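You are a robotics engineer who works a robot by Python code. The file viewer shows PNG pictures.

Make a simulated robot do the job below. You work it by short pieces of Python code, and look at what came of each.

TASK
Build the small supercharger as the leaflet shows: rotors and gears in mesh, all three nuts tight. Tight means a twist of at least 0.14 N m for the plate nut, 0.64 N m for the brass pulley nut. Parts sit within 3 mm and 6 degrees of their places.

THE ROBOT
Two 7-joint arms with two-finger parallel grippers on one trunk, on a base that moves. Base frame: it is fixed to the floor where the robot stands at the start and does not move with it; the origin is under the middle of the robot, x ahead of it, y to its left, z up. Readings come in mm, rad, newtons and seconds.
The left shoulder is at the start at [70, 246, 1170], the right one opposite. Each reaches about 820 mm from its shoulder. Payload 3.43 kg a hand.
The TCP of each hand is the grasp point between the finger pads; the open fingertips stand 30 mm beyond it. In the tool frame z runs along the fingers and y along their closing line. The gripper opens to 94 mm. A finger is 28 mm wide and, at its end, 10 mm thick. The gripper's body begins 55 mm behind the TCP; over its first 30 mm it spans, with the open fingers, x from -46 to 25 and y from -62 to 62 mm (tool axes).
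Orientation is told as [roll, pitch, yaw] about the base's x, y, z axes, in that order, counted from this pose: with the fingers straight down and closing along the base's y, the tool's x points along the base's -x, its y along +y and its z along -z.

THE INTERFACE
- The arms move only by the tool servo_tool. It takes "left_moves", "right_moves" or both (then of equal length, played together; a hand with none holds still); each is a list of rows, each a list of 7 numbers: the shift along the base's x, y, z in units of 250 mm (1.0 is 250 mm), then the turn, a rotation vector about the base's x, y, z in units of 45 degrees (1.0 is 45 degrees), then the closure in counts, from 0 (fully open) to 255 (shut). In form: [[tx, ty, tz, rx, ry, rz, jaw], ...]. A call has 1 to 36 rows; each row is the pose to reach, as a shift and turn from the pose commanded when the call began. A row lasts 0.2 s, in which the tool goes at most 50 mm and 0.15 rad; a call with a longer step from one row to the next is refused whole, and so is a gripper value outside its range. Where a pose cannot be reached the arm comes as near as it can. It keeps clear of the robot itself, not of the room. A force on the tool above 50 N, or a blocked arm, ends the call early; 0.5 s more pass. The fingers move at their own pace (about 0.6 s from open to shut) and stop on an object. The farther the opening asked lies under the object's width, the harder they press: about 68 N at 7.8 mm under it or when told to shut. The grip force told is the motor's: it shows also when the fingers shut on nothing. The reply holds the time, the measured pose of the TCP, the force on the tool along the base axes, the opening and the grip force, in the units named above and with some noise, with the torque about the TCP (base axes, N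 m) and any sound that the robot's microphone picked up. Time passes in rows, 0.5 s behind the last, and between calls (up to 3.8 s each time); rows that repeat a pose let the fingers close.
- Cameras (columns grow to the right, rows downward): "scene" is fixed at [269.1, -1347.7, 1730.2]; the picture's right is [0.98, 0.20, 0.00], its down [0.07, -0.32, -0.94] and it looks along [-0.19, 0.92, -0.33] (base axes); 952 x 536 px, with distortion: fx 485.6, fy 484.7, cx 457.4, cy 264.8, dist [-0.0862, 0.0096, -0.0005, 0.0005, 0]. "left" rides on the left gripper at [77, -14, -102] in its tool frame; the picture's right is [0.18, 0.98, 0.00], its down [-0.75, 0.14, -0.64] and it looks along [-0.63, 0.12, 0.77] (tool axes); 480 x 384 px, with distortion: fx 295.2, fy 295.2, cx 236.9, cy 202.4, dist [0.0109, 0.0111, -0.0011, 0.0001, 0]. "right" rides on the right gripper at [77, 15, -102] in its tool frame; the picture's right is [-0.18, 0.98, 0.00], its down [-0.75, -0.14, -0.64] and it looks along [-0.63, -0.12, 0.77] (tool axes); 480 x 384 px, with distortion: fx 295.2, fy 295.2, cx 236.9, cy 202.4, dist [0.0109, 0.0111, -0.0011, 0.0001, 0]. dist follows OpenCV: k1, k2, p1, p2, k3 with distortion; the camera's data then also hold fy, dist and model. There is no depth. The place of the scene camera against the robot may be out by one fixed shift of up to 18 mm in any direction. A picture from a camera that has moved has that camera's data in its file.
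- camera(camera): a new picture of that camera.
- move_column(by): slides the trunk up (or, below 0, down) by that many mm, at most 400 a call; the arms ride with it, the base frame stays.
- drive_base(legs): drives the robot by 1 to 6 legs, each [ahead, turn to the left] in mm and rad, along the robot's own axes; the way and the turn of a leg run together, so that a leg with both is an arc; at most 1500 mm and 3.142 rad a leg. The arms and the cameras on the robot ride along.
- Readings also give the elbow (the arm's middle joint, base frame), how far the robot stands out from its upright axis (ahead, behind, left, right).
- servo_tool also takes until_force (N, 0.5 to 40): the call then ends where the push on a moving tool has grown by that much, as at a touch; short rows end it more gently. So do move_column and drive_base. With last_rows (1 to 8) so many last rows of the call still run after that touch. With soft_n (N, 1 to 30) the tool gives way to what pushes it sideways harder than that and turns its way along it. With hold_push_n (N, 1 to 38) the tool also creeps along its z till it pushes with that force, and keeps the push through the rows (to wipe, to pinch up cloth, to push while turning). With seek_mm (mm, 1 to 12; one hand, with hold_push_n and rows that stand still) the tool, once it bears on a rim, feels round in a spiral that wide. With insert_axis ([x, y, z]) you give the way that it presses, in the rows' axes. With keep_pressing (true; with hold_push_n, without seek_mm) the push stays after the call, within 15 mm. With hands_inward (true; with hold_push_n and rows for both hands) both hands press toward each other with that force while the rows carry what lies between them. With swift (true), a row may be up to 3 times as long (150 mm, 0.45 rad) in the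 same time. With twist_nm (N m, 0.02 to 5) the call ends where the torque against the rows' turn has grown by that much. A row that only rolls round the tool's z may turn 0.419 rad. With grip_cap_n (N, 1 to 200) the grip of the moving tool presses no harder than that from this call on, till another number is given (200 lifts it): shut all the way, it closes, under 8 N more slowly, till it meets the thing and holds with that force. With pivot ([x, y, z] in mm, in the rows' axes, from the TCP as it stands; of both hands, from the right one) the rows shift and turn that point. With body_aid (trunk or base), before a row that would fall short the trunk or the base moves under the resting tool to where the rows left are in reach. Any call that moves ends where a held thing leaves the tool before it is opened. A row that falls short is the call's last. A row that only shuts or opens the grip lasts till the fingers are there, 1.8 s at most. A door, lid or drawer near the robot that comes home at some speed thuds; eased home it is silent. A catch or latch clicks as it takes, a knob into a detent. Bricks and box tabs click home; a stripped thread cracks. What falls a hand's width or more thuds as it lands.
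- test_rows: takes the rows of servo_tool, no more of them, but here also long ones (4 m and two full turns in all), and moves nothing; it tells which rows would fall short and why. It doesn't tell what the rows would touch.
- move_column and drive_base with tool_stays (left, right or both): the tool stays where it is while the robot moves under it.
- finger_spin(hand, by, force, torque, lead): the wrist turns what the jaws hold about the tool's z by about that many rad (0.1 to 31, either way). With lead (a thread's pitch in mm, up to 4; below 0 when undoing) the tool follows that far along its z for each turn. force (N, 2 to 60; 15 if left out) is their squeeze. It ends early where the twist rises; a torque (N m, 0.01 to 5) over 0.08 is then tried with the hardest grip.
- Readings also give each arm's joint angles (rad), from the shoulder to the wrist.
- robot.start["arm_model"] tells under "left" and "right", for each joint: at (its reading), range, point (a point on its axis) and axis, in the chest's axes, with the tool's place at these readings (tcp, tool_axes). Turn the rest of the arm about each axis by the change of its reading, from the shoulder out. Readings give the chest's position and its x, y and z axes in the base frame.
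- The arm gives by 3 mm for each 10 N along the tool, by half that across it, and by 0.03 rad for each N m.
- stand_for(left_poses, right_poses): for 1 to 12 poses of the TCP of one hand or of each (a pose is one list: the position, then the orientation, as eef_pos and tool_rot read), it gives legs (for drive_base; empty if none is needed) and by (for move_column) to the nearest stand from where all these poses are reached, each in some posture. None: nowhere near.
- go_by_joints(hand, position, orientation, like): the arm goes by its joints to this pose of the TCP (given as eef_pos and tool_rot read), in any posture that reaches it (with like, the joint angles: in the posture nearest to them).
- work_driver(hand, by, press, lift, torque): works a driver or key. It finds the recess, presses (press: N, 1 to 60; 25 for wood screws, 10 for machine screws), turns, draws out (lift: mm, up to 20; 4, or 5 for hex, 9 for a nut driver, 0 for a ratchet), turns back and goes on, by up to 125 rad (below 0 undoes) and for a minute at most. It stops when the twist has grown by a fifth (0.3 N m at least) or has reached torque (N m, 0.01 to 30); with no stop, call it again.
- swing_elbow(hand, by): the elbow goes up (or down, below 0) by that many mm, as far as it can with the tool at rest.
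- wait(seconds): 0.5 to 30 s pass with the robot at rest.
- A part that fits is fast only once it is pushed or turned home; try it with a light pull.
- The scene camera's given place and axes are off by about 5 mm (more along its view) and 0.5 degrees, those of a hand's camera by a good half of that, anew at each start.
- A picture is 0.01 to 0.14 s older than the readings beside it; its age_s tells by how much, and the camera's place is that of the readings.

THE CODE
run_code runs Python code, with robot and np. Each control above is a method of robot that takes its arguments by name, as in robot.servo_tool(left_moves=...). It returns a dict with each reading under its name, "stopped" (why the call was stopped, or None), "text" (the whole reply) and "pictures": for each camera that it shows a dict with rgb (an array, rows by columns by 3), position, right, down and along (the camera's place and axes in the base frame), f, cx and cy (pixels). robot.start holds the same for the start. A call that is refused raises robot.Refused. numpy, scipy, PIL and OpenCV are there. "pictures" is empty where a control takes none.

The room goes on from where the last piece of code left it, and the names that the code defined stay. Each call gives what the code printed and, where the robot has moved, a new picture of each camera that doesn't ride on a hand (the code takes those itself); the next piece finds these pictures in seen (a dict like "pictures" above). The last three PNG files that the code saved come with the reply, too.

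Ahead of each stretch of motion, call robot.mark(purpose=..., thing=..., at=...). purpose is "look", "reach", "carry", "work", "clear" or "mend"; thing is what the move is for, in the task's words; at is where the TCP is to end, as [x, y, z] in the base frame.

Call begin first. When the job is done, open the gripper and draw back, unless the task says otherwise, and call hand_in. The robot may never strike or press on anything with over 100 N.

Request:
begin()

```text
The code runs in /workdir/runs/start0.
t: 0.0
left_eef_pos: [386.8, 441.6, 1198.5]
left_tool_rot: [0.002, -0.001, 0.001]
left_wrist_force: [0.4, 0.0, -0.3]
left_ft_torque: [-0.03, 0.01, 0.01]
left_opening: 93.9
left_gripper_force: 0.1
left_joint angles: [2.894, -0.236, -0.794, 1.822, 0.819, -1.578, -0.386]
left_elbow: [160.1, 200.6, 1444.4]
right_eef_pos: [357.7, -15.1, 1245.1]
right_tool_rot: [0.002, 0.0, -0.003]
right_wrist_force: [-0.6, 0.1, 0.2]
right_ft_torque: [-0.02, -0.05, -0.03]
right_opening: 94.0
right_gripper_force: 0.1
right_joint angles: [2.78, 0.286, 1.068, 1.717, 2.121, 1.812, -2.642]
right_elbow: [185.0, -302.7, 1431.5]
trunk travel left (down, up): [-750.0, 90.0]
robot x, y, heading: [-1.9, -0.3, -0.003]
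stands out: [440.0, 272.0, 504.0, 373.0]
chest position: [0.7, -0.3, 1169.4]
chest axes: [[1.0, 0.0, -0.0001], [0.0, 1.0, -0.0001], [0.0001, 0.0001, 1.0]]
at 0 s; pictures: scene
```

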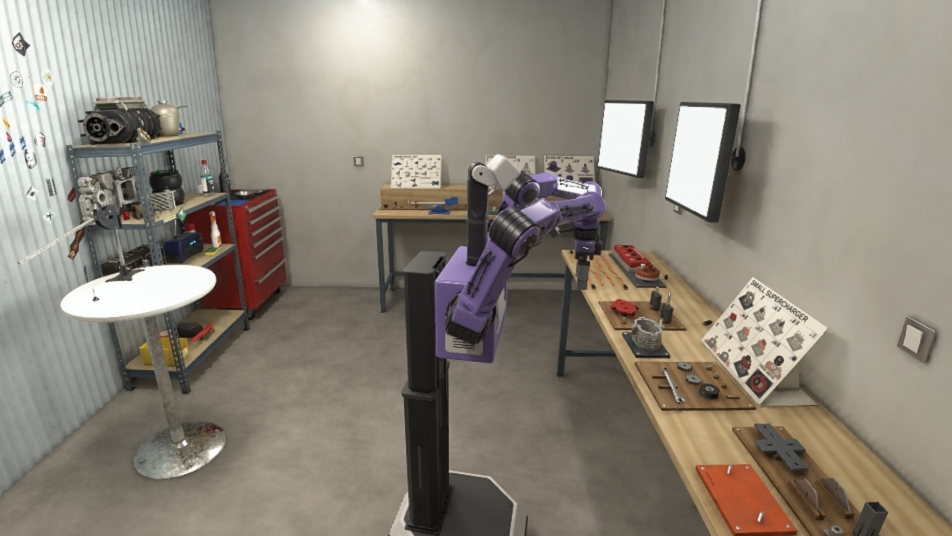

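```python
from PIL import Image
import cv2, json
print(robot.start.keys())
print(robot.start['arm_model'])
for c in ['left','right','scene']:
    r=robot.camera(camera=c)
    p=r['pictures'][c]
    print(c,{k:v for k,v in p.items() if k!='rgb'})
    im=Image.fromarray(p['rgb'])
    if c=='scene':
        im=im.crop((560,220,860,440)).resize((1500,1100),Image.LANCZOS)
    else: im=im.resize((960,768),Image.LANCZOS)
    im.save(c+'.png')
```

```text
dict_keys(['stopped', 'text', 't', 'left_eef_pos', 'left_tool_rot', 'left_wrist_force', 'left_ft_torque', 'left_opening', 'left_gripper_force', 'left_joint angles', 'left_elbow', 'right_eef_pos', 'right_tool_rot', 'right_wrist_force', 'right_ft_torque', 'right_opening', 'right_gripper_force', 'right_joint angles', 'right_elbow', 'trunk travel left (down, up)', 'robot x, y, heading', 'stands out', 'chest position', 'chest axes', 'pictures', 'arm_model'])
{'left': {'at': [2.89376, -0.23597, -0.79465, 1.82177, 0.81804, -1.57708, -0.38624], 'range': [[-1.15192, 2.96706], [-0.40143, 2.56563], [-2.56563, 2.56563], [0.03491, 2.51327], [-2.86234, 2.86234], [-2.86234, 2.86234], [-3.00197, 3.00197]], 'point': [[69.9, 177.0, 0.1], [69.9, 246.2, 0.1], [90.6, 225.9, 82.0], [160.2, 199.0, 272.7], [240.7, 275.6, 273.6], [385.9, 441.7, 218.2], [386.0, 441.7, 163.2]], 'axis': [[0.0, -1.0, -0.0001], [-0.9695, 0.0, 0.2452], [-0.2384, 0.2339, -0.9426], [-0.6517, 0.6811, 0.3338], [-0.6383, -0.7302, 0.2437], [0.3255, -0.8027, 0.4998], [-0.0015, -0.0011, 1.0]], 'slides': [False, False, False, False, False, False, False], 'tcp': [386.2, 441.9, 28.2], 'tool_axes': [[-1.0, 0.0, -0.0015], [0.0, 1.0, 0.0011], [0.0015, 0.0011, -1.0]]}, 'right': {'at': [2.78083, 0.28658, 1.06779, 1.71705, 2.1211, 1.81218, -2.6433], 'range': [[-1.15192, 2.96706], [-0.40143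, 2.56563], [-2.56563, 2.56563], [0.03491, 2.51327], [-2.86234, 2.86234], [-2.86234, 2.86234], [-3.00197, 3.00197]], 'point': [[69.9, -177.2, 0.1], [69.9, -246.4, 0.1], [99.3, -270.9, 78.0], [183.8, -303.3, 261.7], [247.8, -214.6, 280.9], [357.8, -16.1, 265.0], [357.8, -16.0, 210.0]], 'axis': [[0.0, -1.0, -0.0001], [0.9357, 0.0, -0.3528], [0.3384, -0.2828, 0.8975], [-0.7717, 0.4624, 0.4367], [0.4834, 0.8726, -0.0698], [-0.4128, 0.7619, -0.4991], [0.0, 0.0014, -1.0]], 'slides': [False, False, False, False, False, False, False], 'tcp': [357.8, -15.9, 75.0], 'tool_axes': [[-1.0, 0.0015, 0.0], [0.0015, 1.0, 0.0014], [0.0, 0.0014, -1.0]]}}
left {'position': array([ 308.9,  427.1, 1301.1]), 'right': array([-1.841e-01,  9.829e-01, -3.000e-04]), 'down': array([0.7526, 0.1413, 0.6432]), 'along': array([ 0.6323,  0.1181, -0.7657]), 'f': 295.2, 'cx': 236.9, 'cy': 202.4, 'fy': 295.2, 'dist': array([ 0.0109,  0.0111, -0.0011,  0.0001,  0.    ]), 'model': 'radial', 'age_s': 0.035}
right {'position': array([ 2.8180e+02, -9.0000e-01,  1.3454e+03]), 'right': array([ 0.1853,  0.9826, -0.    ]), 'down': array([ 0.7542, -0.1422,  0.6411]), 'along': array([ 0.6299, -0.1189, -0.7675]), 'f': 295.2, 'cx': 236.9, 'cy': 202.4, 'fy': 295.2, 'dist': array([ 0.0109,  0.0111, -0.0011,  0.0001,  0.    ]), 'model': 'radial', 'age_s': 0.044}
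scene {'position': array([  269.1, -1347.7,  1730.2]), 'right': array([0.9795, 0.2014, 0.    ]), 'down': array([ 0.0666, -0.3241, -0.9437]), 'along': array([-0.19  ,  0.9243, -0.3309]), 'f': 485.6, 'cx': 457.4, 'cy': 264.8, 'fy': 484.7, 'dist': array([-0.0862,  0.0096, -0.0005,  0.0005,  0.    ]), 'model': 'radial', 'age_s': 0.021}
at 0 s; pictures: left.png, right.png, scene.png
```

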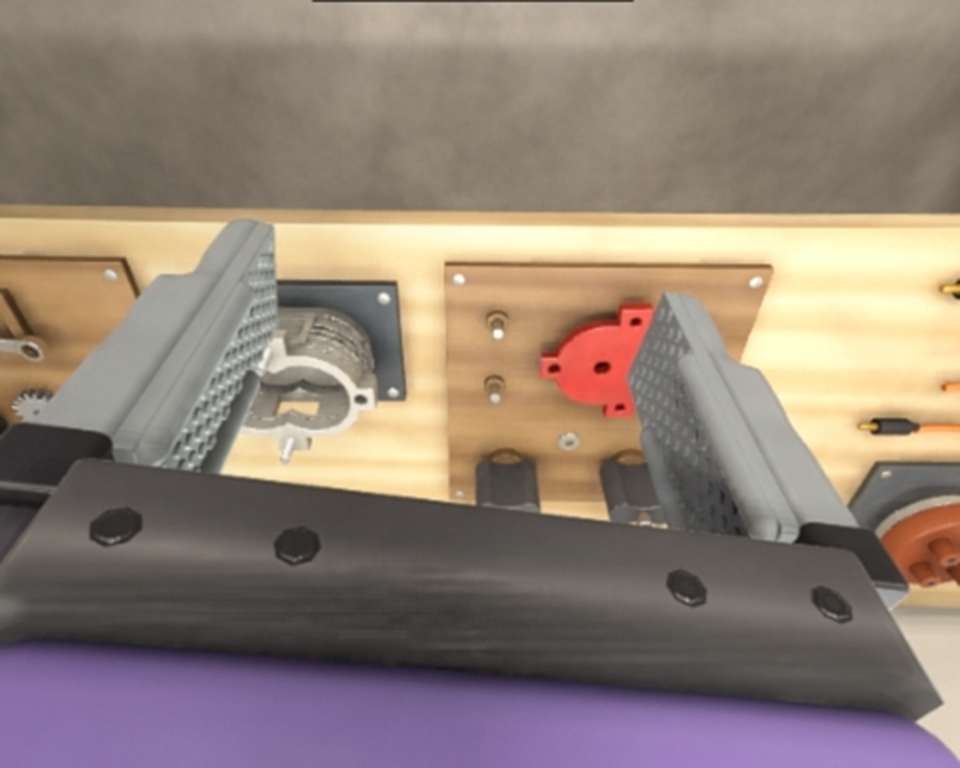

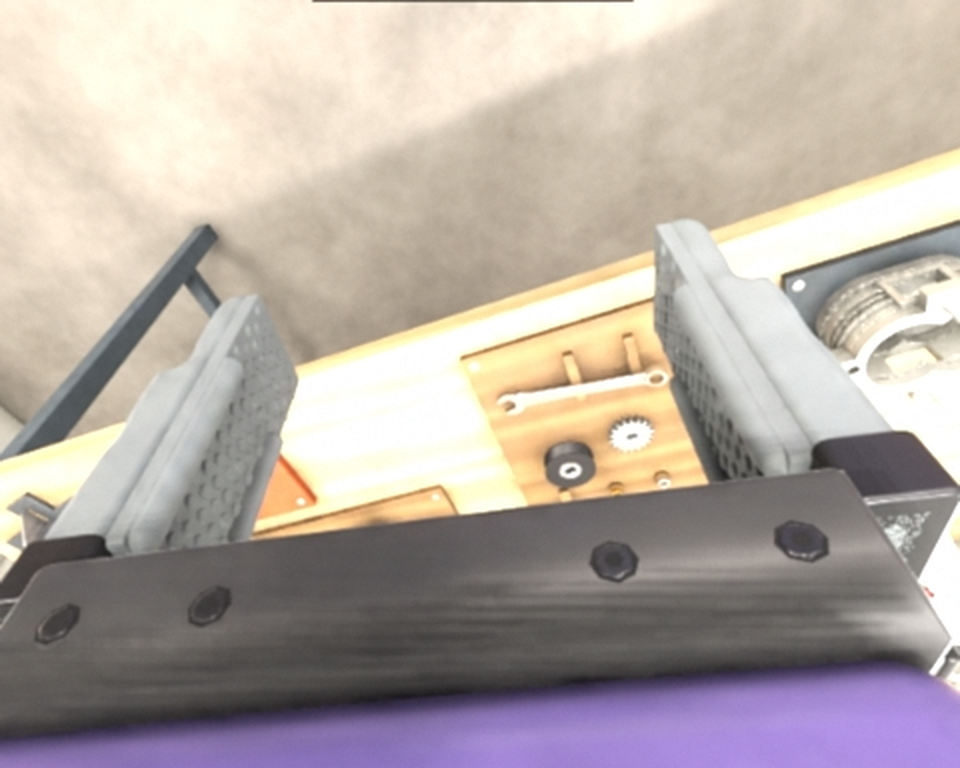

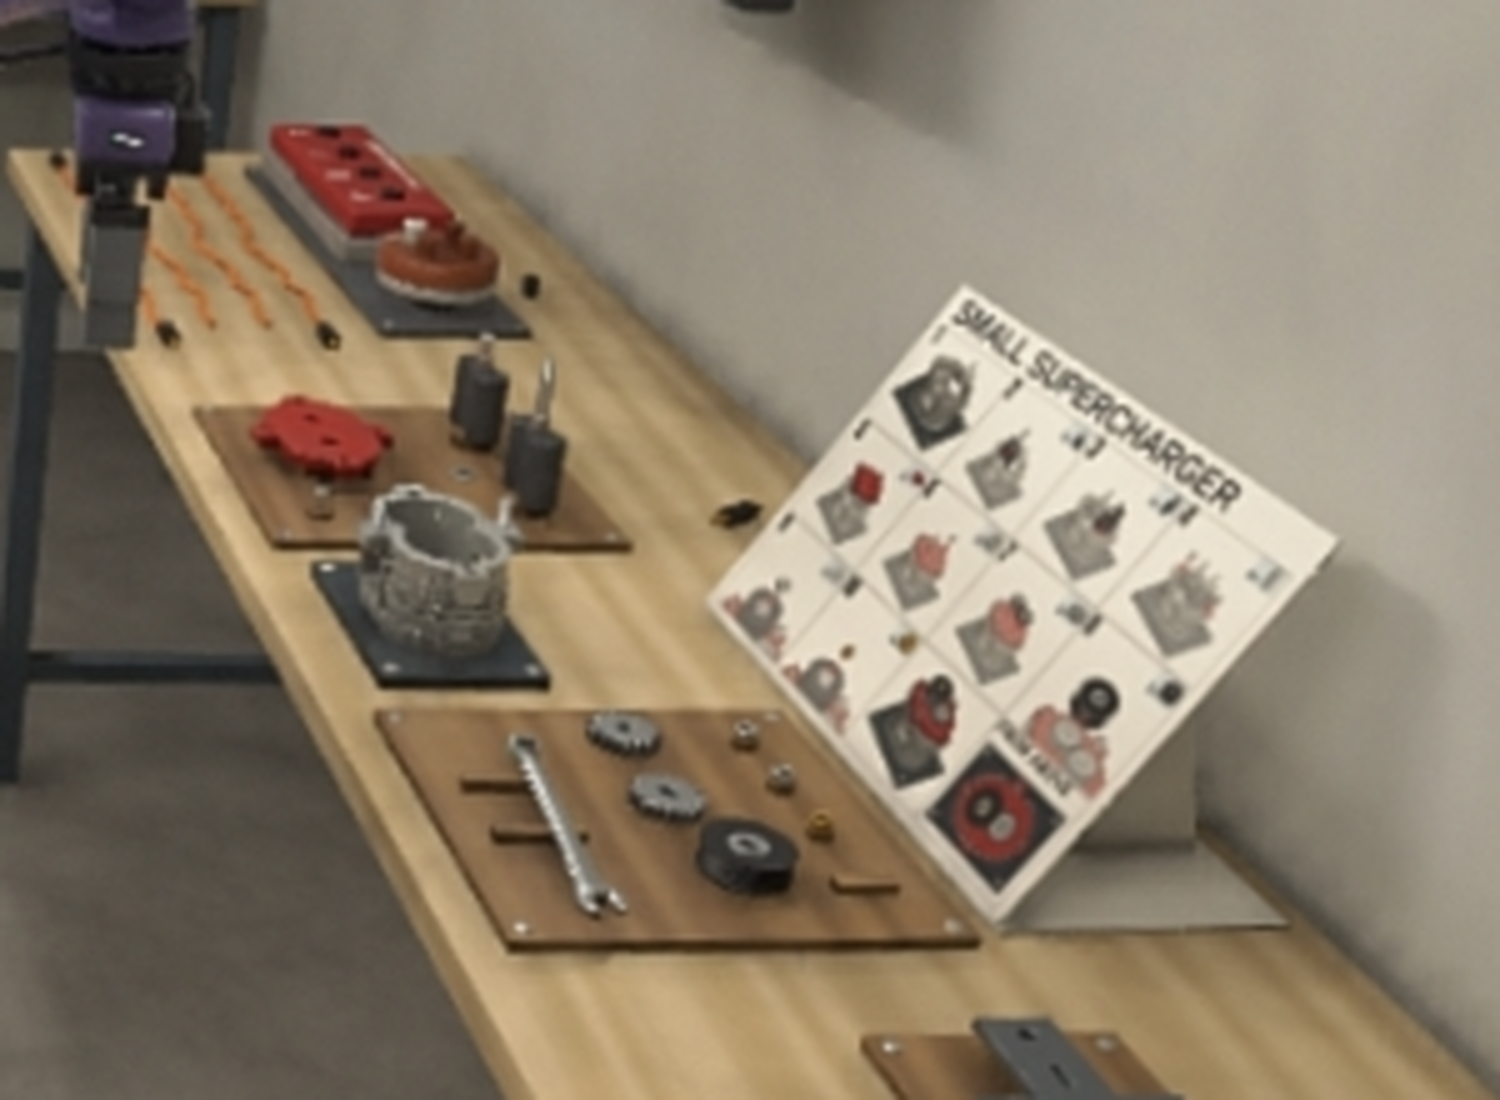

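```python
from scipy.spatial.transform import Rotation as Rot
def ray(p,u,v):
    K=np.array([[p['f'],0,p['cx']],[0,p.get('fy',p['f']),p['cy']],[0,0,1.]])
    d=np.array(p.get('dist',np.zeros(5)),float)
    xy=cv2.undistortPoints(np.array([[[u,v]]],float),K,d)[0,0]
    r=np.array(p['along'])+xy[0]*np.array(p['right'])+xy[1]*np.array(p['down'])
    return np.array(p['position'],float),r/np.linalg.norm(r)
def onz(p,u,v,z):
    o,r=ray(p,u,v); return o+r*(z-o[2])/r[2]
def proj(p,P):
    P=np.atleast_2d(np.array(P,float))-np.array(p['position'])
    C=np.stack([P@np.array(p['right']),P@np.array(p['down']),P@np.array(p['along'])],1)
    K=np.array([[p['f'],0,p['cx']],[0,p.get('fy',p['f']),p['cy']],[0,0,1.]])
    uv,_=cv2.projectPoints(C,np.zeros(3),np.zeros(3),K,np.array(p.get('dist',np.zeros(5)),float))
    return uv[:,0]
def tri(obs):
    A=np.zeros((3,3));b=np.zeros(3);L=[]
    for p,u,v in obs:
        o,r=ray(p,u,v);M=np.eye(3)-np.outer(r,r);A+=M;b+=M@o;L.append((M,o))
    X=np.linalg.solve(A,b)
    return X,[round(float(np.linalg.norm(M@(X-o))),2) for M,o in L]
np.set_printoptions(precision=3,suppress=True,linewidth=160)
P0={c:robot.camera(camera=c)['pictures'][c] for c in ['left','right','scene']}
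S=P0['scene'];L=P0['left'];R=P0['right']
def sc(u,v): return (S,560+(u+.5)/5-.5,220+(v+.5)/5-.5)
def h(p,u,v): return (p,(u+.5)/2-.5,(v+.5)/2-.5)
print('left board corner screw', tri([sc(286,535),h(L,458,279)]))
print('left board far screw', tri([sc(611,538),h(L,459,493)]))
print('base screw', tri([sc(329,568),h(L,384,298)]))
print('base screw', tri([sc(391,668),h(R,798,286)]))
print('right board screw', tri([sc(396,718),h(L,110,274)]))
print('right board screw', tri([sc(521,928),h(R,475,367)]))
print('washer', tri([sc(464,473),h(L,568,441)]))
print('pulley', tri([sc(748,846),h(R,570,469)]))
print('gear', tri([sc(668,793),h(R,631,435)]))
print('gear', tri([sc(624,730),h(L,35,408)]))
print('stud', tri([sc(507,497),h(L,286,458)]))
# average scene pictures for detail
acc=np.mean([robot.camera(camera='scene')['pictures']['scene']['rgb'].astype(float) for i in range(8)],0)
im=Image.fromarray(acc.astype(np.uint8))
im.crop((690,265,840,415)).resize((1350,1350),Image.BICUBIC).save('a.png')
```

```text
left board corner screw (array([539.706, 456.493, 868.854]), [2.41, 2.41])
left board far screw (array([798.442, 501.545, 866.552]), [2.65, 2.65])
base screw (array([566.455, 399.12 , 871.295]), [2.07, 2.07])
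base screw (array([588.534, 233.193, 877.58 ]), [3.51, 3.51])
right board screw (array([587.264, 181.107, 868.665]), [1.93, 1.93])
right board screw (array([625.323, -64.162, 872.122]), [2.91, 2.91])
washer (array([697.98 , 595.986, 870.907]), [3.92, 3.92])
pulley (array([771.461,  16.413, 890.578]), [4.78, 4.78])
gear (array([740.853,  85.526, 881.969]), [5.18, 5.18])
gear (array([714.029, 113.328, 909.339]), [5.95, 5.95])
stud (array([673.636, 340.744, 966.452]), [4.47, 4.47])
at 0 s; pictures: a.png
```

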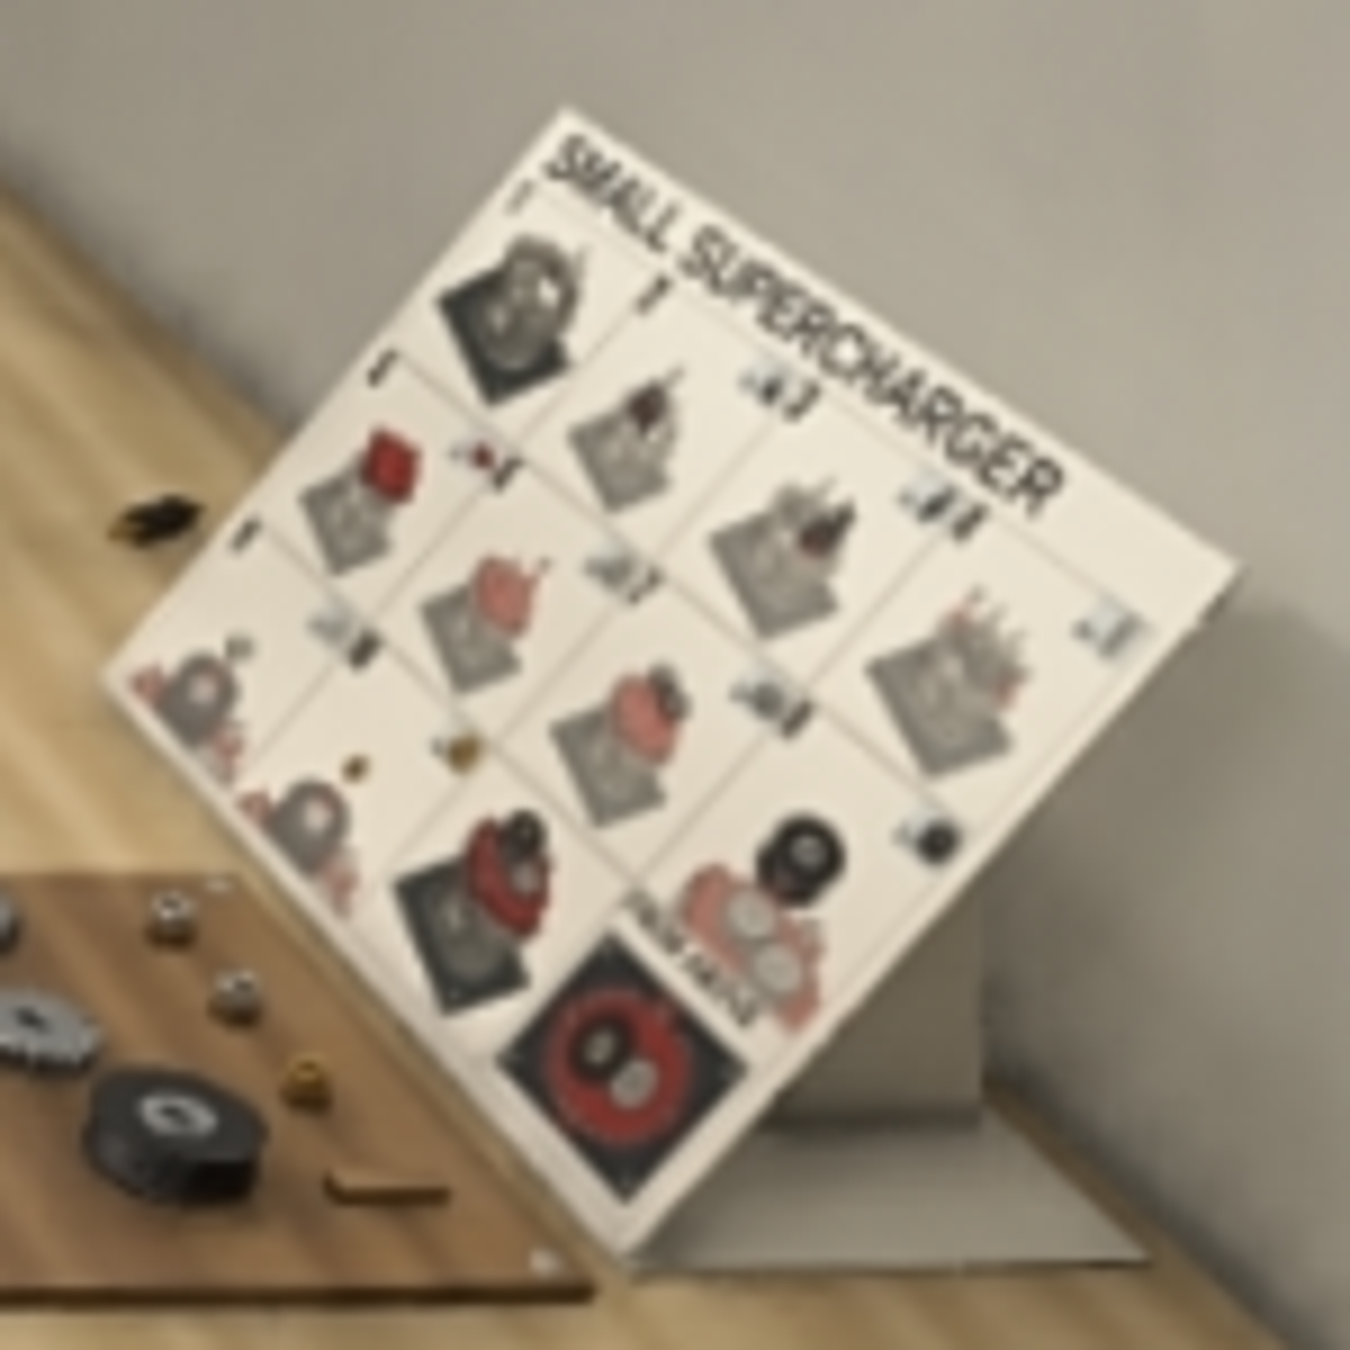

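```python
def a9(u,v): return (690+(u+.5)/9-.5,265+(v+.5)/9-.5)
bl=onz(S,*a9(100,680),860); br=onz(S,*a9(625,1262),860)
print(bl,br,np.linalg.norm(bl-br), np.degrees(np.arctan2(*(bl-br)[[0,1]])))
e=(bl-br)/np.linalg.norm(bl-br)
for nm,uv,b in [('tl',a9(565,105),bl),('tr',a9(1243,568),br)]:
    o,r=ray(S,*uv); t=((b-o)@e)/(r@e); print(nm,o+t*r, np.linalg.norm(o+t*r-b))
for uv in [(0,208),(950,215)]: print('edge L',onz(L,uv[0]/2,uv[1]/2,860))
for uv in [(300,366),(950,152)]: print('edge R',onz(R,uv[0]/2,uv[1]/2,860))
for nm,uv,z in [('rot1',(530,510),872),('rot2',(478,445),872),('nut1',(745,733),880),('nut2',(780,776),880),('brass',(820,823),880),('gear1',(624,730),880),('gear2',(668,793),880),('housing',(437,535),940),('plate',(320,430),885),('pin',(320,495),890)]:
    print(nm,onz(S,*sc(*uv)[1:],z))
for uv in [(207,228),]: print('leg',onz(R,uv[0]/2,uv[1]/2,0))
print('leg2',onz(S,561,375,0))
Image.fromarray(acc.astype(np.uint8)).crop((360,140,680,536)).resize((960,1188),Image.BICUBIC).save('a.png')
```

```text
[853.314 417.156 860.   ] [925.613   5.595 860.   ] 417.86303136156414 -9.963609517932102
tl [1000.613  443.032 1122.105] 301.7707677802542
tr [1072.647   31.425 1120.726] 300.4401561477167
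edge L [548.933 108.219 860.   ]
edge L [421.842 816.055 860.   ]
edge R [ 597.187 -239.851  860.   ]
edge R [497.137 336.173 860.   ]
rot1 [743.243 536.034 872.   ]
rot2 [723.352 662.    872.   ]
nut1 [818.288 183.419 880.   ]
nut2 [826.687 129.926 880.   ]
brass [836.501  75.128 880.   ]
gear1 [736.737 173.539 880.   ]
gear2 [747.562  96.017 880.   ]
housing [629.379 330.336 940.   ]
plate [586.453 638.397 885.   ]
pin [569.859 493.933 890.   ]
leg [ 733.814 -728.86     0.   ]
leg2 [ 382.824 1476.142    0.   ]
at 0 s; pictures: a.png
```

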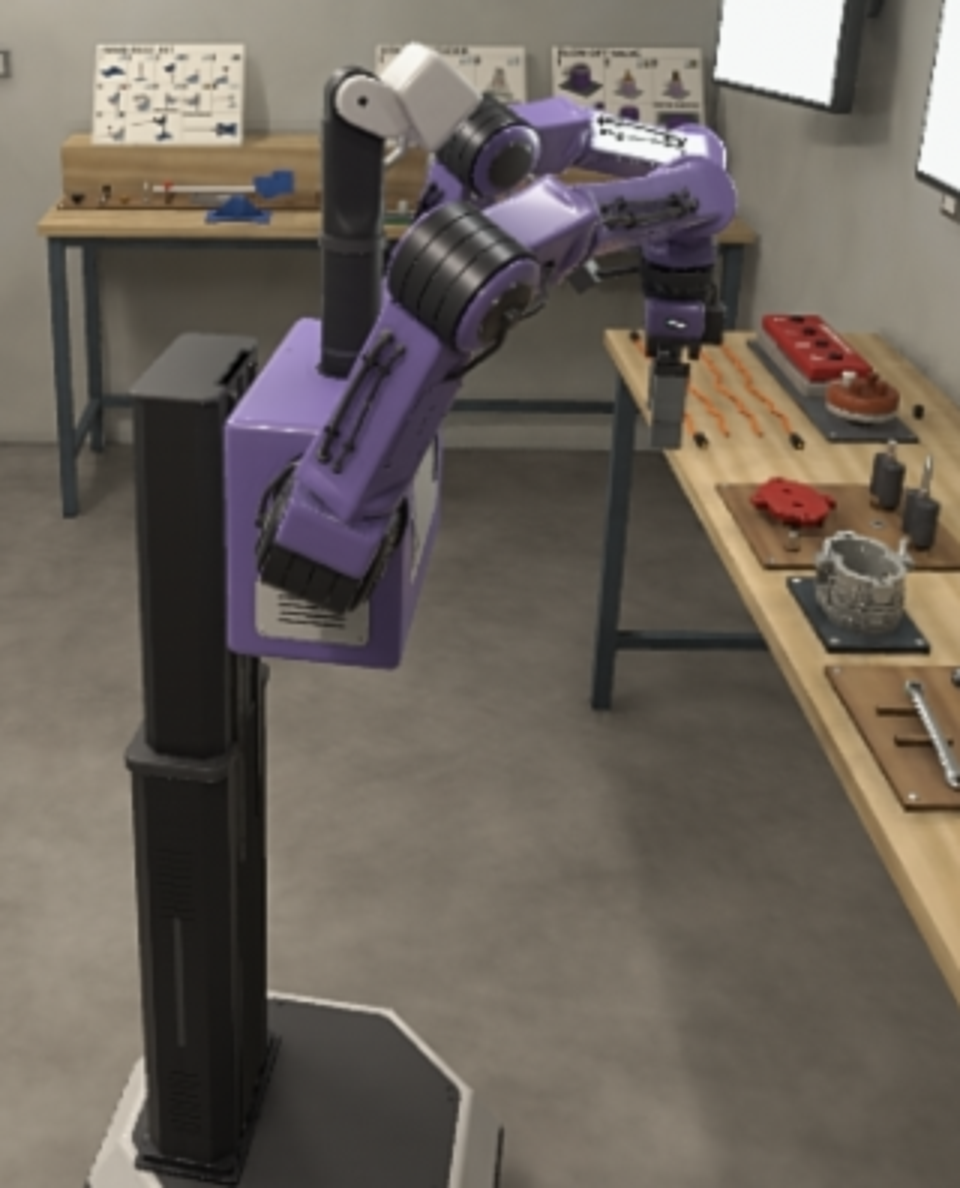

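```python
from scipy.spatial.transform import Slerp
from scipy.interpolate import PchipInterpolator, CubicSpline
TH=np.radians(10.0)
RW=Rot.from_euler('z',TH).as_matrix()      # work frame (a ahead, b left) -> base
R0=np.diag([-1.,1,-1])
def W2B(p): return RW@np.array(p,float)
def B2W(p): return RW.T@np.array(p,float)
def ori(yaw=0,pitch=0,roll=0):
    "degrees, work frame; pitch>0 = fingers lean ahead"
    return Rot.from_euler('xyz',[roll,-pitch,yaw],degrees=True).as_matrix()@R0
def rpyB(Rw): return Rot.from_matrix(RW@Rw@R0.T).as_euler('xyz')
def ypr(Rw):
    e=Rot.from_matrix(Rw@R0.T).as_euler('xyz',degrees=True); return np.array([e[2],-e[1],e[0]])
ST={'last':robot.start}
JAW={'left':0,'right':0}
def poseof(r,hd):
    return B2W(r[hd+'_eef_pos']), RW.T@Rot.from_euler('xyz',r[hd+'_tool_rot']).as_matrix()@R0
def pose(hd): return poseof(ST['last'],hd)
def picW(p):
    q=dict(p)
    for k in ['position','right','down','along']: q[k]=B2W(p[k])
    return q
def show(r,hands=('left','right')):
    ST['last']=r
    print('t',r.get('t'),'stopped:',r['stopped'])
    for hd in hands:
        if hd+'_eef_pos' in r:
            p,Rm=poseof(r,hd)
            print(' ',hd,p.round(1),'ypr',ypr(Rm).round(1),'F',B2W(r[hd+'_wrist_force']).round(1),'T',B2W(r[hd+'_ft_torque']).round(2),'open',r[hd+'_opening'],'grip',r[hd+'_gripper_force'],'q',np.round(r[hd+'_joint angles'],2))
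    known=('t:','left_','right_','trunk','robot x','stands','chest','at ')
    for ln in r['text'].split('\n'):
        if ln.strip() and not ln.startswith(known): print('  >',ln)
def mark(purpose,thing,at): robot.mark(purpose=purpose,thing=thing,at=[float(x) for x in W2B(at)])
def jaw_for(mm): return float(np.clip(255*(1-mm/94.),0,255))
lp=[list(W2B(p))+list(rpyB(ori(y))) for p,y in [((825,399,930),0),((827,526,930),0),((688,527,885),0),((647,387,885),0),((677,216,1050),0),((677,216,950),0)]]
rp=[list(W2B(p))+list(rpyB(ori(y))) for p,y in [((837,38,890),0),((837,-71,890),0),((760,-118,890),0),((677,216,1000),0)]]
print(robot.stand_for(left_poses=lp,right_poses=rp))
print(robot.camera(camera='left').keys())
print(robot.camera(camera='left')['text'])
```

```text
{'stopped': None, 'text': 'legs: [[0.0, 0.197], [382.4, 0.0], [0.0, 0.065]]\nby: 0.0', 'legs': [[0.0, 0.197], [382.4, 0.0], [0.0, 0.065]], 'by': 0.0, 'pictures': {}}
dict_keys(['stopped', 'text', 'taken', 'pictures'])
taken
at 0 s; pictures: scene
```

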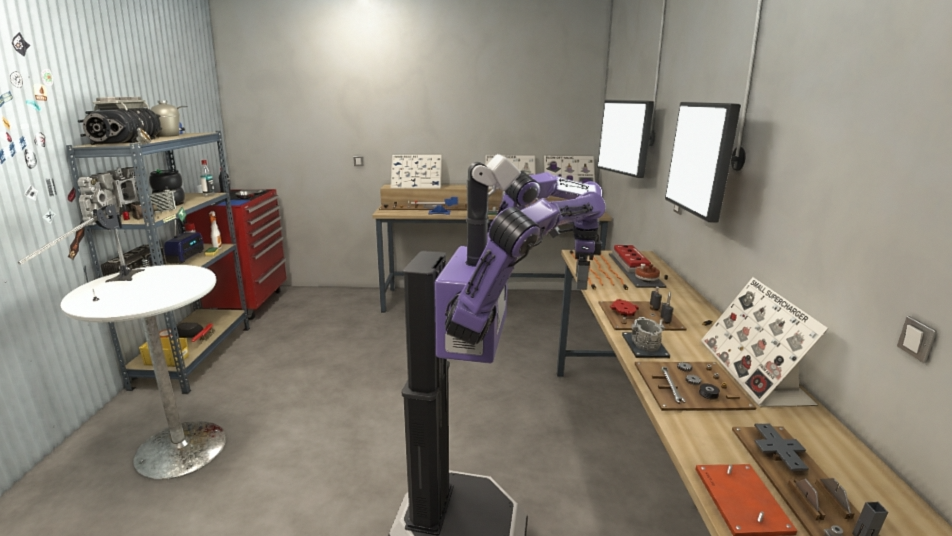

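```python
from scipy.optimize import least_squares
AM=robot.start['arm_model']
def fk(hd,q):
    m=AM[hd]; T=np.eye(4); pts=[]
    for i in range(7):
        pts.append((T@np.r_[m['point'][i],1])[:3])
        Rm=Rot.from_rotvec(np.array(m['axis'][i])*(q[i]-m['at'][i])).as_matrix()
        A=np.eye(4);A[:3,:3]=Rm;A[:3,3]=np.array(m['point'][i])-Rm@np.array(m['point'][i]);T=T@A
    return (T@np.r_[m['tcp'],1])[:3], T[:3,:3]@np.array(m['tool_axes']).T, pts
def ik(hd,p,Rm,chest,q0=None):
    m=AM[hd];rg=np.array(m['range']); q0=np.array(m['at'] if q0 is None else q0)
    q0=np.clip(q0,rg[:,0]+.03,rg[:,1]-.03)
    def f(q):
        a,b,_=fk(hd,q); return np.r_[a+chest-p,200*Rot.from_matrix(b@Rm.T).as_rotvec(),0.5*(q-q0)]
    s=least_squares(f,q0,bounds=(rg[:,0]+.02,rg[:,1]-.02))
    return s.x,np.linalg.norm(s.fun[:6])
for hd in AM:
    m=AM[hd];print(hd,np.linalg.norm(np.array(m['point'][3])-m['point'][1]),np.linalg.norm(np.array(m['point'][5])-m['point'][3]))
for a0 in [240,290]:
  ch=np.array([a0,200,1169.4]);print(a0)
  for hd,p,y,pt in [('left',(825,399,930),0,0),('left',(827,526,930),0,0),('left',(827,526,1050),0,0),('left',(688,527,885),0,0),('left',(647,387,885),0,0),('left',(677,216,1070),0,0),('left',(677,216,950),0,0),('left',(677,216,950),-90,0),('left',(677,216,950),90,0),('right',(837,38,890),0,0),('right',(837,-71,890),0,0),('right',(677,216,1000),0,0),('right',(760,54,1080),0,40)]:
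    q,e=ik(hd,np.array(p),ori(y,pt),ch);print(hd,p,y,q.round(2),round(e,1),(fk(hd,q)[2][3]+ch).round())
```

```text
left 291.0200852174983 335.87799868404596
right 290.938790813463 335.8135345694095
240
left (825, 399, 930) 0 [ 2.18 -0.38 -0.29  1.38  0.88 -1.08  0.04] 0.0 [ 548.  346. 1303.]
left (827, 526, 930) 0 [ 2.1  -0.23 -0.52  1.35  1.   -1.13 -0.23] 0.0 [ 569.  395. 1291.]
left (827, 526, 1050) 0 [ 2.31 -0.24 -0.54  1.33  0.99 -1.4  -0.08] 0.0 [ 537.  393. 1344.]
left (688, 527, 885) 0 [ 2.3  -0.27 -0.4   1.96  1.09 -0.72 -0.7 ] 0.0 [ 538.  380. 1337.]
left (647, 387, 885) 0 [ 2.51 -0.38  0.03  2.14  0.86 -0.51 -0.3 ] 0.0 [ 492.  338. 1369.]
left (677, 216, 1070) 0 [ 2.89 -0.38  0.42  1.77  0.59 -1.17  0.68] 0.0 [ 403.  327. 1418.]
left (677, 216, 950) 0 [ 2.59 -0.38  0.43  1.81  0.32 -0.8   0.69] 0.0 [ 471.  327. 1381.]
left (677, 216, 950) -90 [ 2.59 -0.38  0.43  1.81  0.32 -0.8  -0.88] 0.0 [ 471.  327. 1381.]
left (677, 216, 950) 90 [ 2.59 -0.38  0.43  1.81  0.32 -0.8   2.26] 0.0 [ 471.  327. 1381.]
right (837, 38, 890) 0 [ 1.9   0.3   0.71  1.25  1.87  1.2  -2.85] 0.0 [ 584. -114. 1240.]
right (837, -71, 890) 0 [ 1.83  0.62  0.87  1.3   1.57  1.32 -2.98] 2.7 [ 555. -197. 1215.]
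right (677, 216, 1000) 0 [ 2.29  0.09  0.9   1.73  1.99  1.2  -2.3 ] 0.0 [ 541.  -48. 1347.]
right (760, 54, 1080) 0 [ 2.49  0.68  0.79  2.16  1.04  1.11 -1.95] 0.0 [ 471. -211. 1347.]
290
left (825, 399, 930) 0 [ 2.34 -0.38 -0.19  1.64  0.82 -0.93 -0.04] 0.0 [ 575.  343. 1337.]
left (827, 526, 930) 0 [ 2.22 -0.28 -0.49  1.61  1.02 -1.01 -0.38] 0.0 [ 600.  380. 1320.]
left (827, 526, 1050) 0 [ 2.45 -0.31 -0.52  1.6   0.98 -1.3  -0.21] 0.0 [ 558.  373. 1370.]
left (688, 527, 885) 0 [ 2.4  -0.22 -0.35  2.15  1.08 -0.58 -0.85] 0.0 [ 573.  393. 1361.]
left (647, 387, 885) 0 [ 2.6  -0.38  0.1   2.31  0.99 -0.4  -0.47] 0.0 [ 524.  336. 1383.]
left (677, 216, 1070) 0 [ 2.95 -0.21  0.58  1.94  0.37 -1.08  0.85] 0.0 [ 438.  370. 1439.]
left (677, 216, 950) 0 [ 2.71 -0.38  0.53  1.98  0.33 -0.7   0.69] 0.0 [ 492.  325. 1398.]
left (677, 216, 950) -90 [ 2.71 -0.38  0.53  1.98  0.33 -0.7  -0.88] 0.0 [ 492.  325. 1399.]
left (677, 216, 950) 90 [ 2.71 -0.38  0.53  1.98  0.33 -0.7   2.26] 0.0 [ 492.  325. 1398.]
right (837, 38, 890) 0 [ 2.01  0.39  0.68  1.53  1.81  1.1  -2.67] 0.0 [ 619. -138. 1265.]
right (837, -71, 890) 0 [ 2.06  0.62  0.58  1.56  1.77  1.11 -2.87] 0.0 [ 588. -201. 1263.]
right (677, 216, 1000) 0 [ 2.36  0.1   0.93  1.9   2.    1.13 -2.16] 0.0 [ 576.  -53. 1364.]
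right (760, 54, 1080) 0 [ 2.57  0.74  0.8   2.34  0.99  1.19 -1.89] 0.0 [ 501. -226. 1349.]
at 0 s; pictures: none, as the robot has not moved
```

```python
def simlegs(legs,x=-1.9,y=-0.3,hh=-0.003):
    for d,t in legs:
        for k in range(200):
            hh+=t/400;x+=d/200*np.cos(hh);y+=d/200*np.sin(hh);hh+=t/400
    return x,y,hh
goal=W2B((270,190,0))
mk=lambda v:[[70,v[0]],[v[1],0],[70,TH+0.003-v[0]]]
s=least_squares(lambda v:np.array(simlegs(mk(v))[:2])-goal[:2],[0.9,200])
legs=[[float(a),float(b)] for a,b in mk(s.x)];print(legs)
mark('reach','the supercharger parts on the bench',(659,632,1198))
r=robot.drive_base(legs=legs);show(r);print(r['robot x, y, heading'],B2W(r['chest position']))
PICS={}
def snap(hd,name,n=4,scale=2,save=True):
    ps=[robot.camera(camera=hd)['pictures'][hd] for i in range(n)]
    p=picW(ps[-1])
    for k in ['position','right','down','along']: p[k]=np.mean([B2W(x[k]) for x in ps],0)
    U,_,Vt=np.linalg.svd(np.stack([p['right'],p['down'],p['along']]));M=U@Vt
    p['right'],p['down'],p['along']=M
    p['f32']=np.mean([x['rgb'].astype(np.float32) for x in ps],0)
    p['rgb']=p['f32'].round().astype(np.uint8);p['hand']=hd
    PICS[name]=p
    if save: Image.fromarray(p['rgb']).resize((p['rgb'].shape[1]*scale,p['rgb'].shape[0]*scale),Image.BICUBIC).save(name+'.png')
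    return p
snap('left','L1');snap('right','R1')
PICS['L0']=dict(picW(L),hand='left');PICS['R0']=dict(picW(R),hand='right');PICS['S0']=dict(picW(S),rgb=acc.astype(np.uint8))
```

```text
[[70.0, 0.9604432901776084], [203.95913105758947, 0.0], [70.0, -0.7829103649781755]]
t 6.3 stopped: None
  left [ 648.1  644.9 1197.4] ypr [ 1.1  0.1 -0.1] F [-0.1  1.1 -0.2] T [-0.04 -0.01  0.01] open 93.9 grip 0.0 q [ 2.9  -0.23 -0.79  1.82  0.82 -1.58 -0.38]
  right [ 627.5  186.9 1244.6] ypr [ 0.9 -0.   0. ] F [0.  0.7 0.3] T [-0.02  0.01  0.02] open 94.0 grip 0.0 q [ 2.78  0.29  1.07  1.72  2.12  1.81 -2.64]
[230.2, 236.9, 0.194] [ 270.278  195.639 1171.3  ]
at 6 s; pictures: scene, L1.png, R1.png
```

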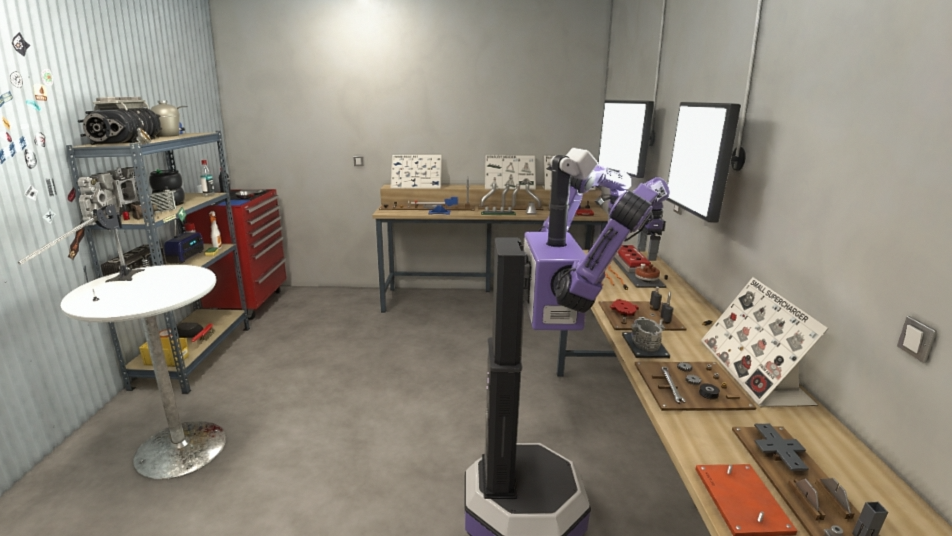

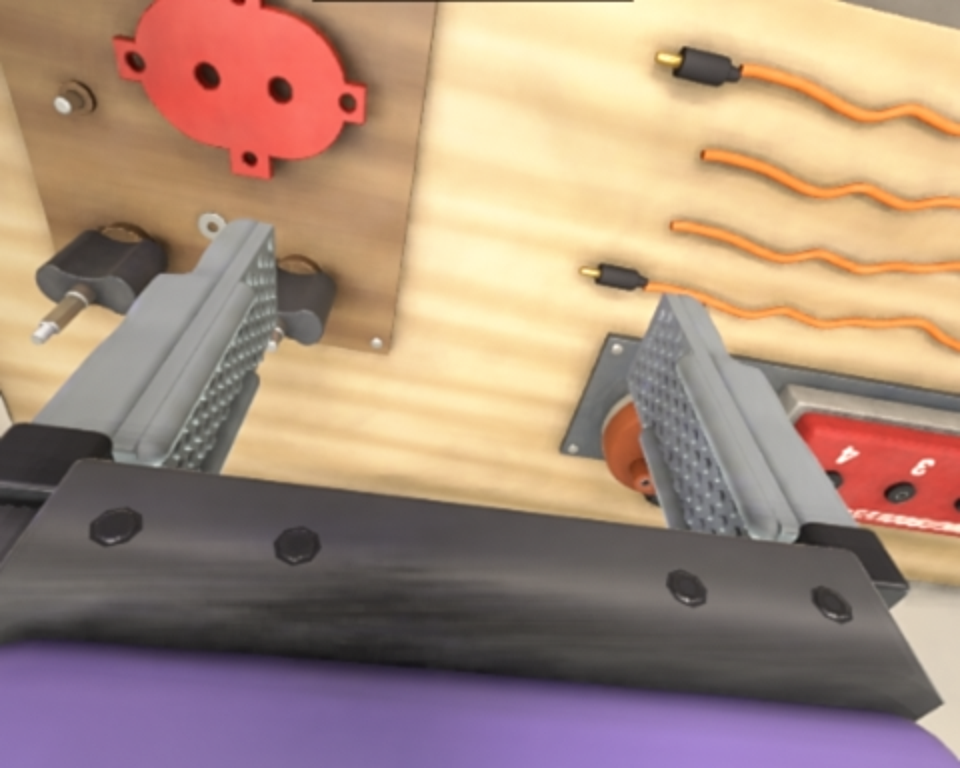

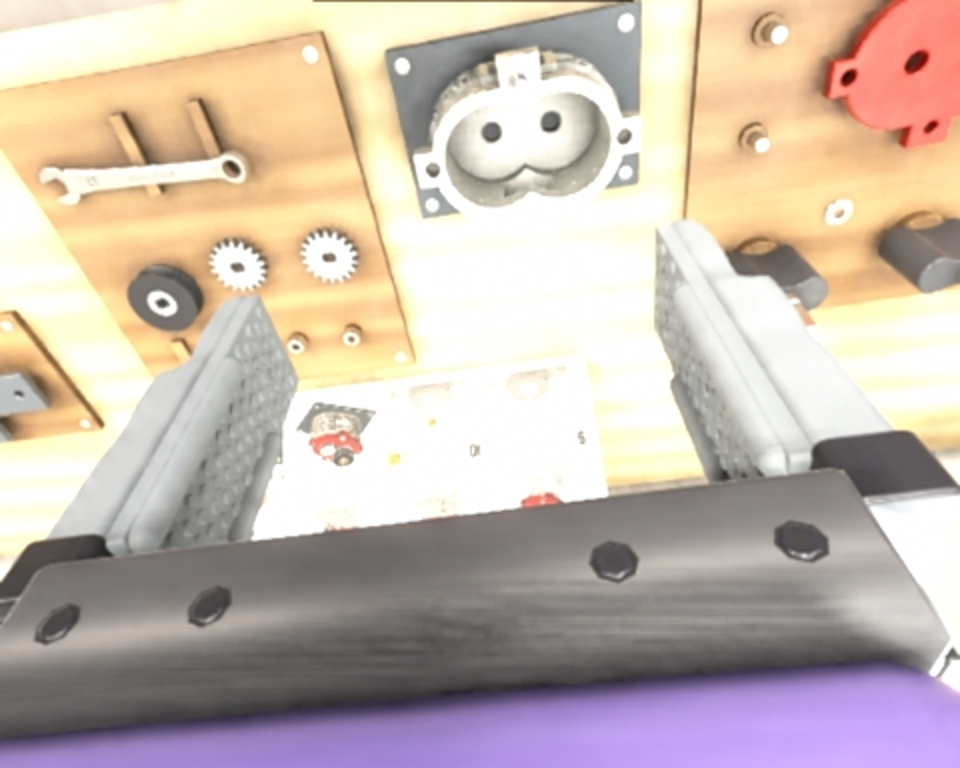

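```python
CMD={}
def cur(hd):
    return pose(hd)
def make_path(p0,R0_,wps,v=40.,w=0.13,minrows=2):
    "wps: list of (pos,R). smooth eased path; returns list of (pos,R,frac)"
    P=np.array([p0]+[np.array(x[0],float) for x in wps]);Rs=Rot.from_matrix(np.array([R0_]+[x[1] for x in wps]))
    seg=[max(np.linalg.norm(P[i+1]-P[i])/v,(Rs[i+1]*Rs[i].inv()).magnitude()/w,1e-3) for i in range(len(P)-1)]
    s=np.r_[0,np.cumsum(seg)]
    f=PchipInterpolator(s,P) if len(P)>2 else (lambda t:P[0]+np.outer(t,P[1]-P[0])/s[-1])
    sl=Slerp(s,Rs)
    return f,sl,s
def sample(path,n):
    f,sl,s=path
    k=np.arange(n)+.5; wt=np.minimum(1,np.minimum(k/1.6,(n-k)/2.2)); u=np.cumsum(wt)/wt.sum()
    t=np.clip(u*s[-1],0,s[-1]); return f(t),sl(t).as_matrix(),u
def torows(p0,Rm0,Ps,Rs,jaws):
    return [[float(x) for x in np.r_[W2B(p-p0)/250,W2B(Rot.from_matrix(Rm@Rm0.T).as_rotvec())/(np.pi/4),j]] for p,Rm,j in zip(Ps,Rs,jaws)]
def okrows(rows):
    a=np.vstack([np.zeros(7),rows]);d=np.linalg.norm(np.diff(a[:,:3],axis=0),axis=1)*250
    q=Rot.from_rotvec(a[:,3:6]*np.pi/4);dr=(q[1:]*q[:-1].inv()).magnitude()
    return d.max()<49 and dr.max()<0.148
def plan(left=None,right=None,jaw={},v=42.,w=0.135,hold=0,n=None):
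    T={k:x for k,x in (('left',left),('right',right)) if x is not None}
    paths={hd:make_path(*cur(hd),wp,v,w) for hd,wp in T.items()}
    n=n or max(2,int(np.ceil(max(p[2][-1] for p in paths.values())+1.5)))
    while True:
        out={}
        for hd in T:
            Ps,Rs,u=sample(paths[hd],n); j1=jaw.get(hd,JAW[hd])
            js=JAW[hd]+(j1-JAW[hd])*np.clip(u/0.7,0,1)
            rows=torows(*cur(hd),Ps,Rs,js); out[hd+'_moves']=rows+[rows[-1]]*hold
        if all(okrows(x) for x in out.values()): return out
        n+=1
def go(left=None,right=None,jaw={},v=42.,w=0.135,hold=0,n=None,test=True,**kw):
    out=plan(left,right,jaw,v,w,hold,n)
    if test:
        t=robot.test_rows(**out)
        if 'short' in t['text'] and 'no row' not in t['text'].lower() and 'none' not in t['text'].lower():
            print('TEST:',t['text']); return None
    r=robot.servo_tool(**out,**kw); JAW.update(jaw); show(r,[k[:-6] for k in out]); return r
CAM={'left':(np.array([77,-14,-102.]),np.array([[0.18,0.98,0],[-0.75,0.14,-0.64],[-0.63,0.12,0.77]])),}
for hd,nm in (('left','L1'),('right','R1')):
    p,Rm=pose(hd);q=PICS[nm]
    CAM[hd]=(Rm.T@(q['position']-p),np.stack([q['right'],q['down'],q['along']])@Rm);print(CAM[hd])
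def fakecam(hd,p,Rm):
    q={k:PICS['L1'][k] for k in ['f','fy','cx','cy','dist']}
    q['position']=np.array(p)+Rm@CAM[hd][0];q['right'],q['down'],q['along']=CAM[hd][1]@Rm.T;return q
def leaf(u,v): # u 0..1 left->right, v 0..1 top->bottom
    return np.array([1062-150*v,263-418*u,1121-261*v])
def lookpose(hd,C,target,row):
    d=np.array(target)-C;el=np.arctan2(-d[2],d[0])+np.arctan((row-202.4)/295.2)
    along=np.array([np.cos(el),0,-np.sin(el)]);right=np.array([0,1.,0]);down=np.cross(along,right)
    Rm=np.stack([right,down,along]).T@CAM[hd][1]
    return C-Rm@CAM[hd][0],Rm
C=np.array([790,54,1185.])
pv,Rv=lookpose('right',C,leaf(.5,.25),60);print(pv,ypr(Rv),pv+Rv[:,2]*30)
print(proj(fakecam('right',pv,Rv),[leaf(u,v) for v in (.1,.4,.7) for u in (0,.5,1)]).round())
print(robot.test_rows(**plan(right=[(pv,Rv)])))
```

```text
(array([  76.861,  -16.016, -101.622]), array([[ 0.183,  0.983, -0.003],
       [-0.754,  0.139, -0.642],
       [-0.631,  0.12 ,  0.767]]))
(array([  75.705,   13.541, -101.4  ]), array([[-0.183,  0.983, -0.001],
       [-0.754, -0.141, -0.641],
       [-0.631, -0.117,  0.767]]))
[ 916.609   54.465 1172.1  ] [ 15.271  45.968 -11.152] [ 938.552   54.441 1151.642]
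[[ 476.  115.]
 [ 237.  116.]
 [  -2.  115.]
 [ 527.  -16.]
 [ 237.   -9.]
 [ -53.  -15.]
 [ 628. -243.]
 [ 237. -208.]
 [-154. -242.]]
{'stopped': None, 'text': 'every row is in reach', 'every row is in reach': '', 'pictures': {}}
at 6 s; pictures: scene
```

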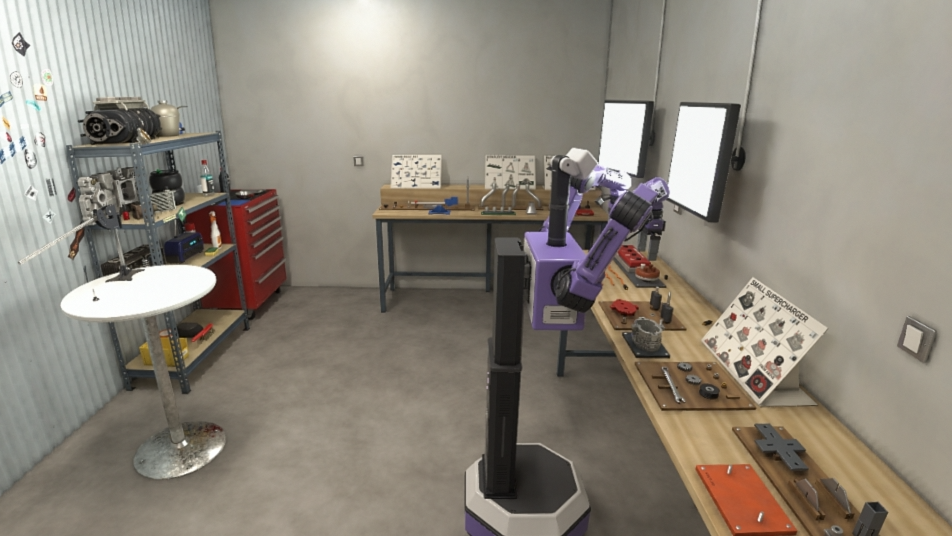

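```python
def go(left=None,right=None,jaw={},v=42.,w=0.135,hold=0,n=None,test=True,**kw):
    out=plan(left,right,jaw,v,w,hold,n)
    if test:
        t=robot.test_rows(**out)
        if 'every row is in reach' not in t['text']:
            print('TEST:',t['text']); return None
    r=robot.servo_tool(**out,**kw); JAW.update(jaw); show(r,[k[:-6] for k in out]); return r
def crop(name,box,scale=4,out=None,flip=False,gamma=1.0):
    p=PICS[name];a=p.get('f32',p['rgb']).astype(float)
    a=(255*(a/255)**gamma).clip(0,255).astype(np.uint8)
    im=Image.fromarray(a).crop(box);im=im.resize((int(im.width*scale),int(im.height*scale)),Image.BICUBIC)
    if flip: im=im.rotate(180)
    im.save(out or name+'_c.png')
C=np.array([770,54,1185.])
pv,Rv=lookpose('right',C,leaf(.5,.27),62)
mark('look','the leaflet',pv)
go(right=[(pv,Rv)])
snap('right','R2',8,save=False)
crop('R2',(0,0,480,260),3,flip=True,gamma=2)
```

```text
t 8.5 stopped: None
  right [ 897.6   53.5 1172.7] ypr [ 15.3  46.2 -11.3] F [-0.3  0.2  0.9] T [ 0.02  0.01 -0.02] open 94.0 grip 0.0 q [ 2.47  0.55  0.84  1.75  1.22  1.05 -2.39]
  > right joints allow a turn about the tool's z of: [6.283, -0.698]
at 9 s; pictures: scene, R2_c.png
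```

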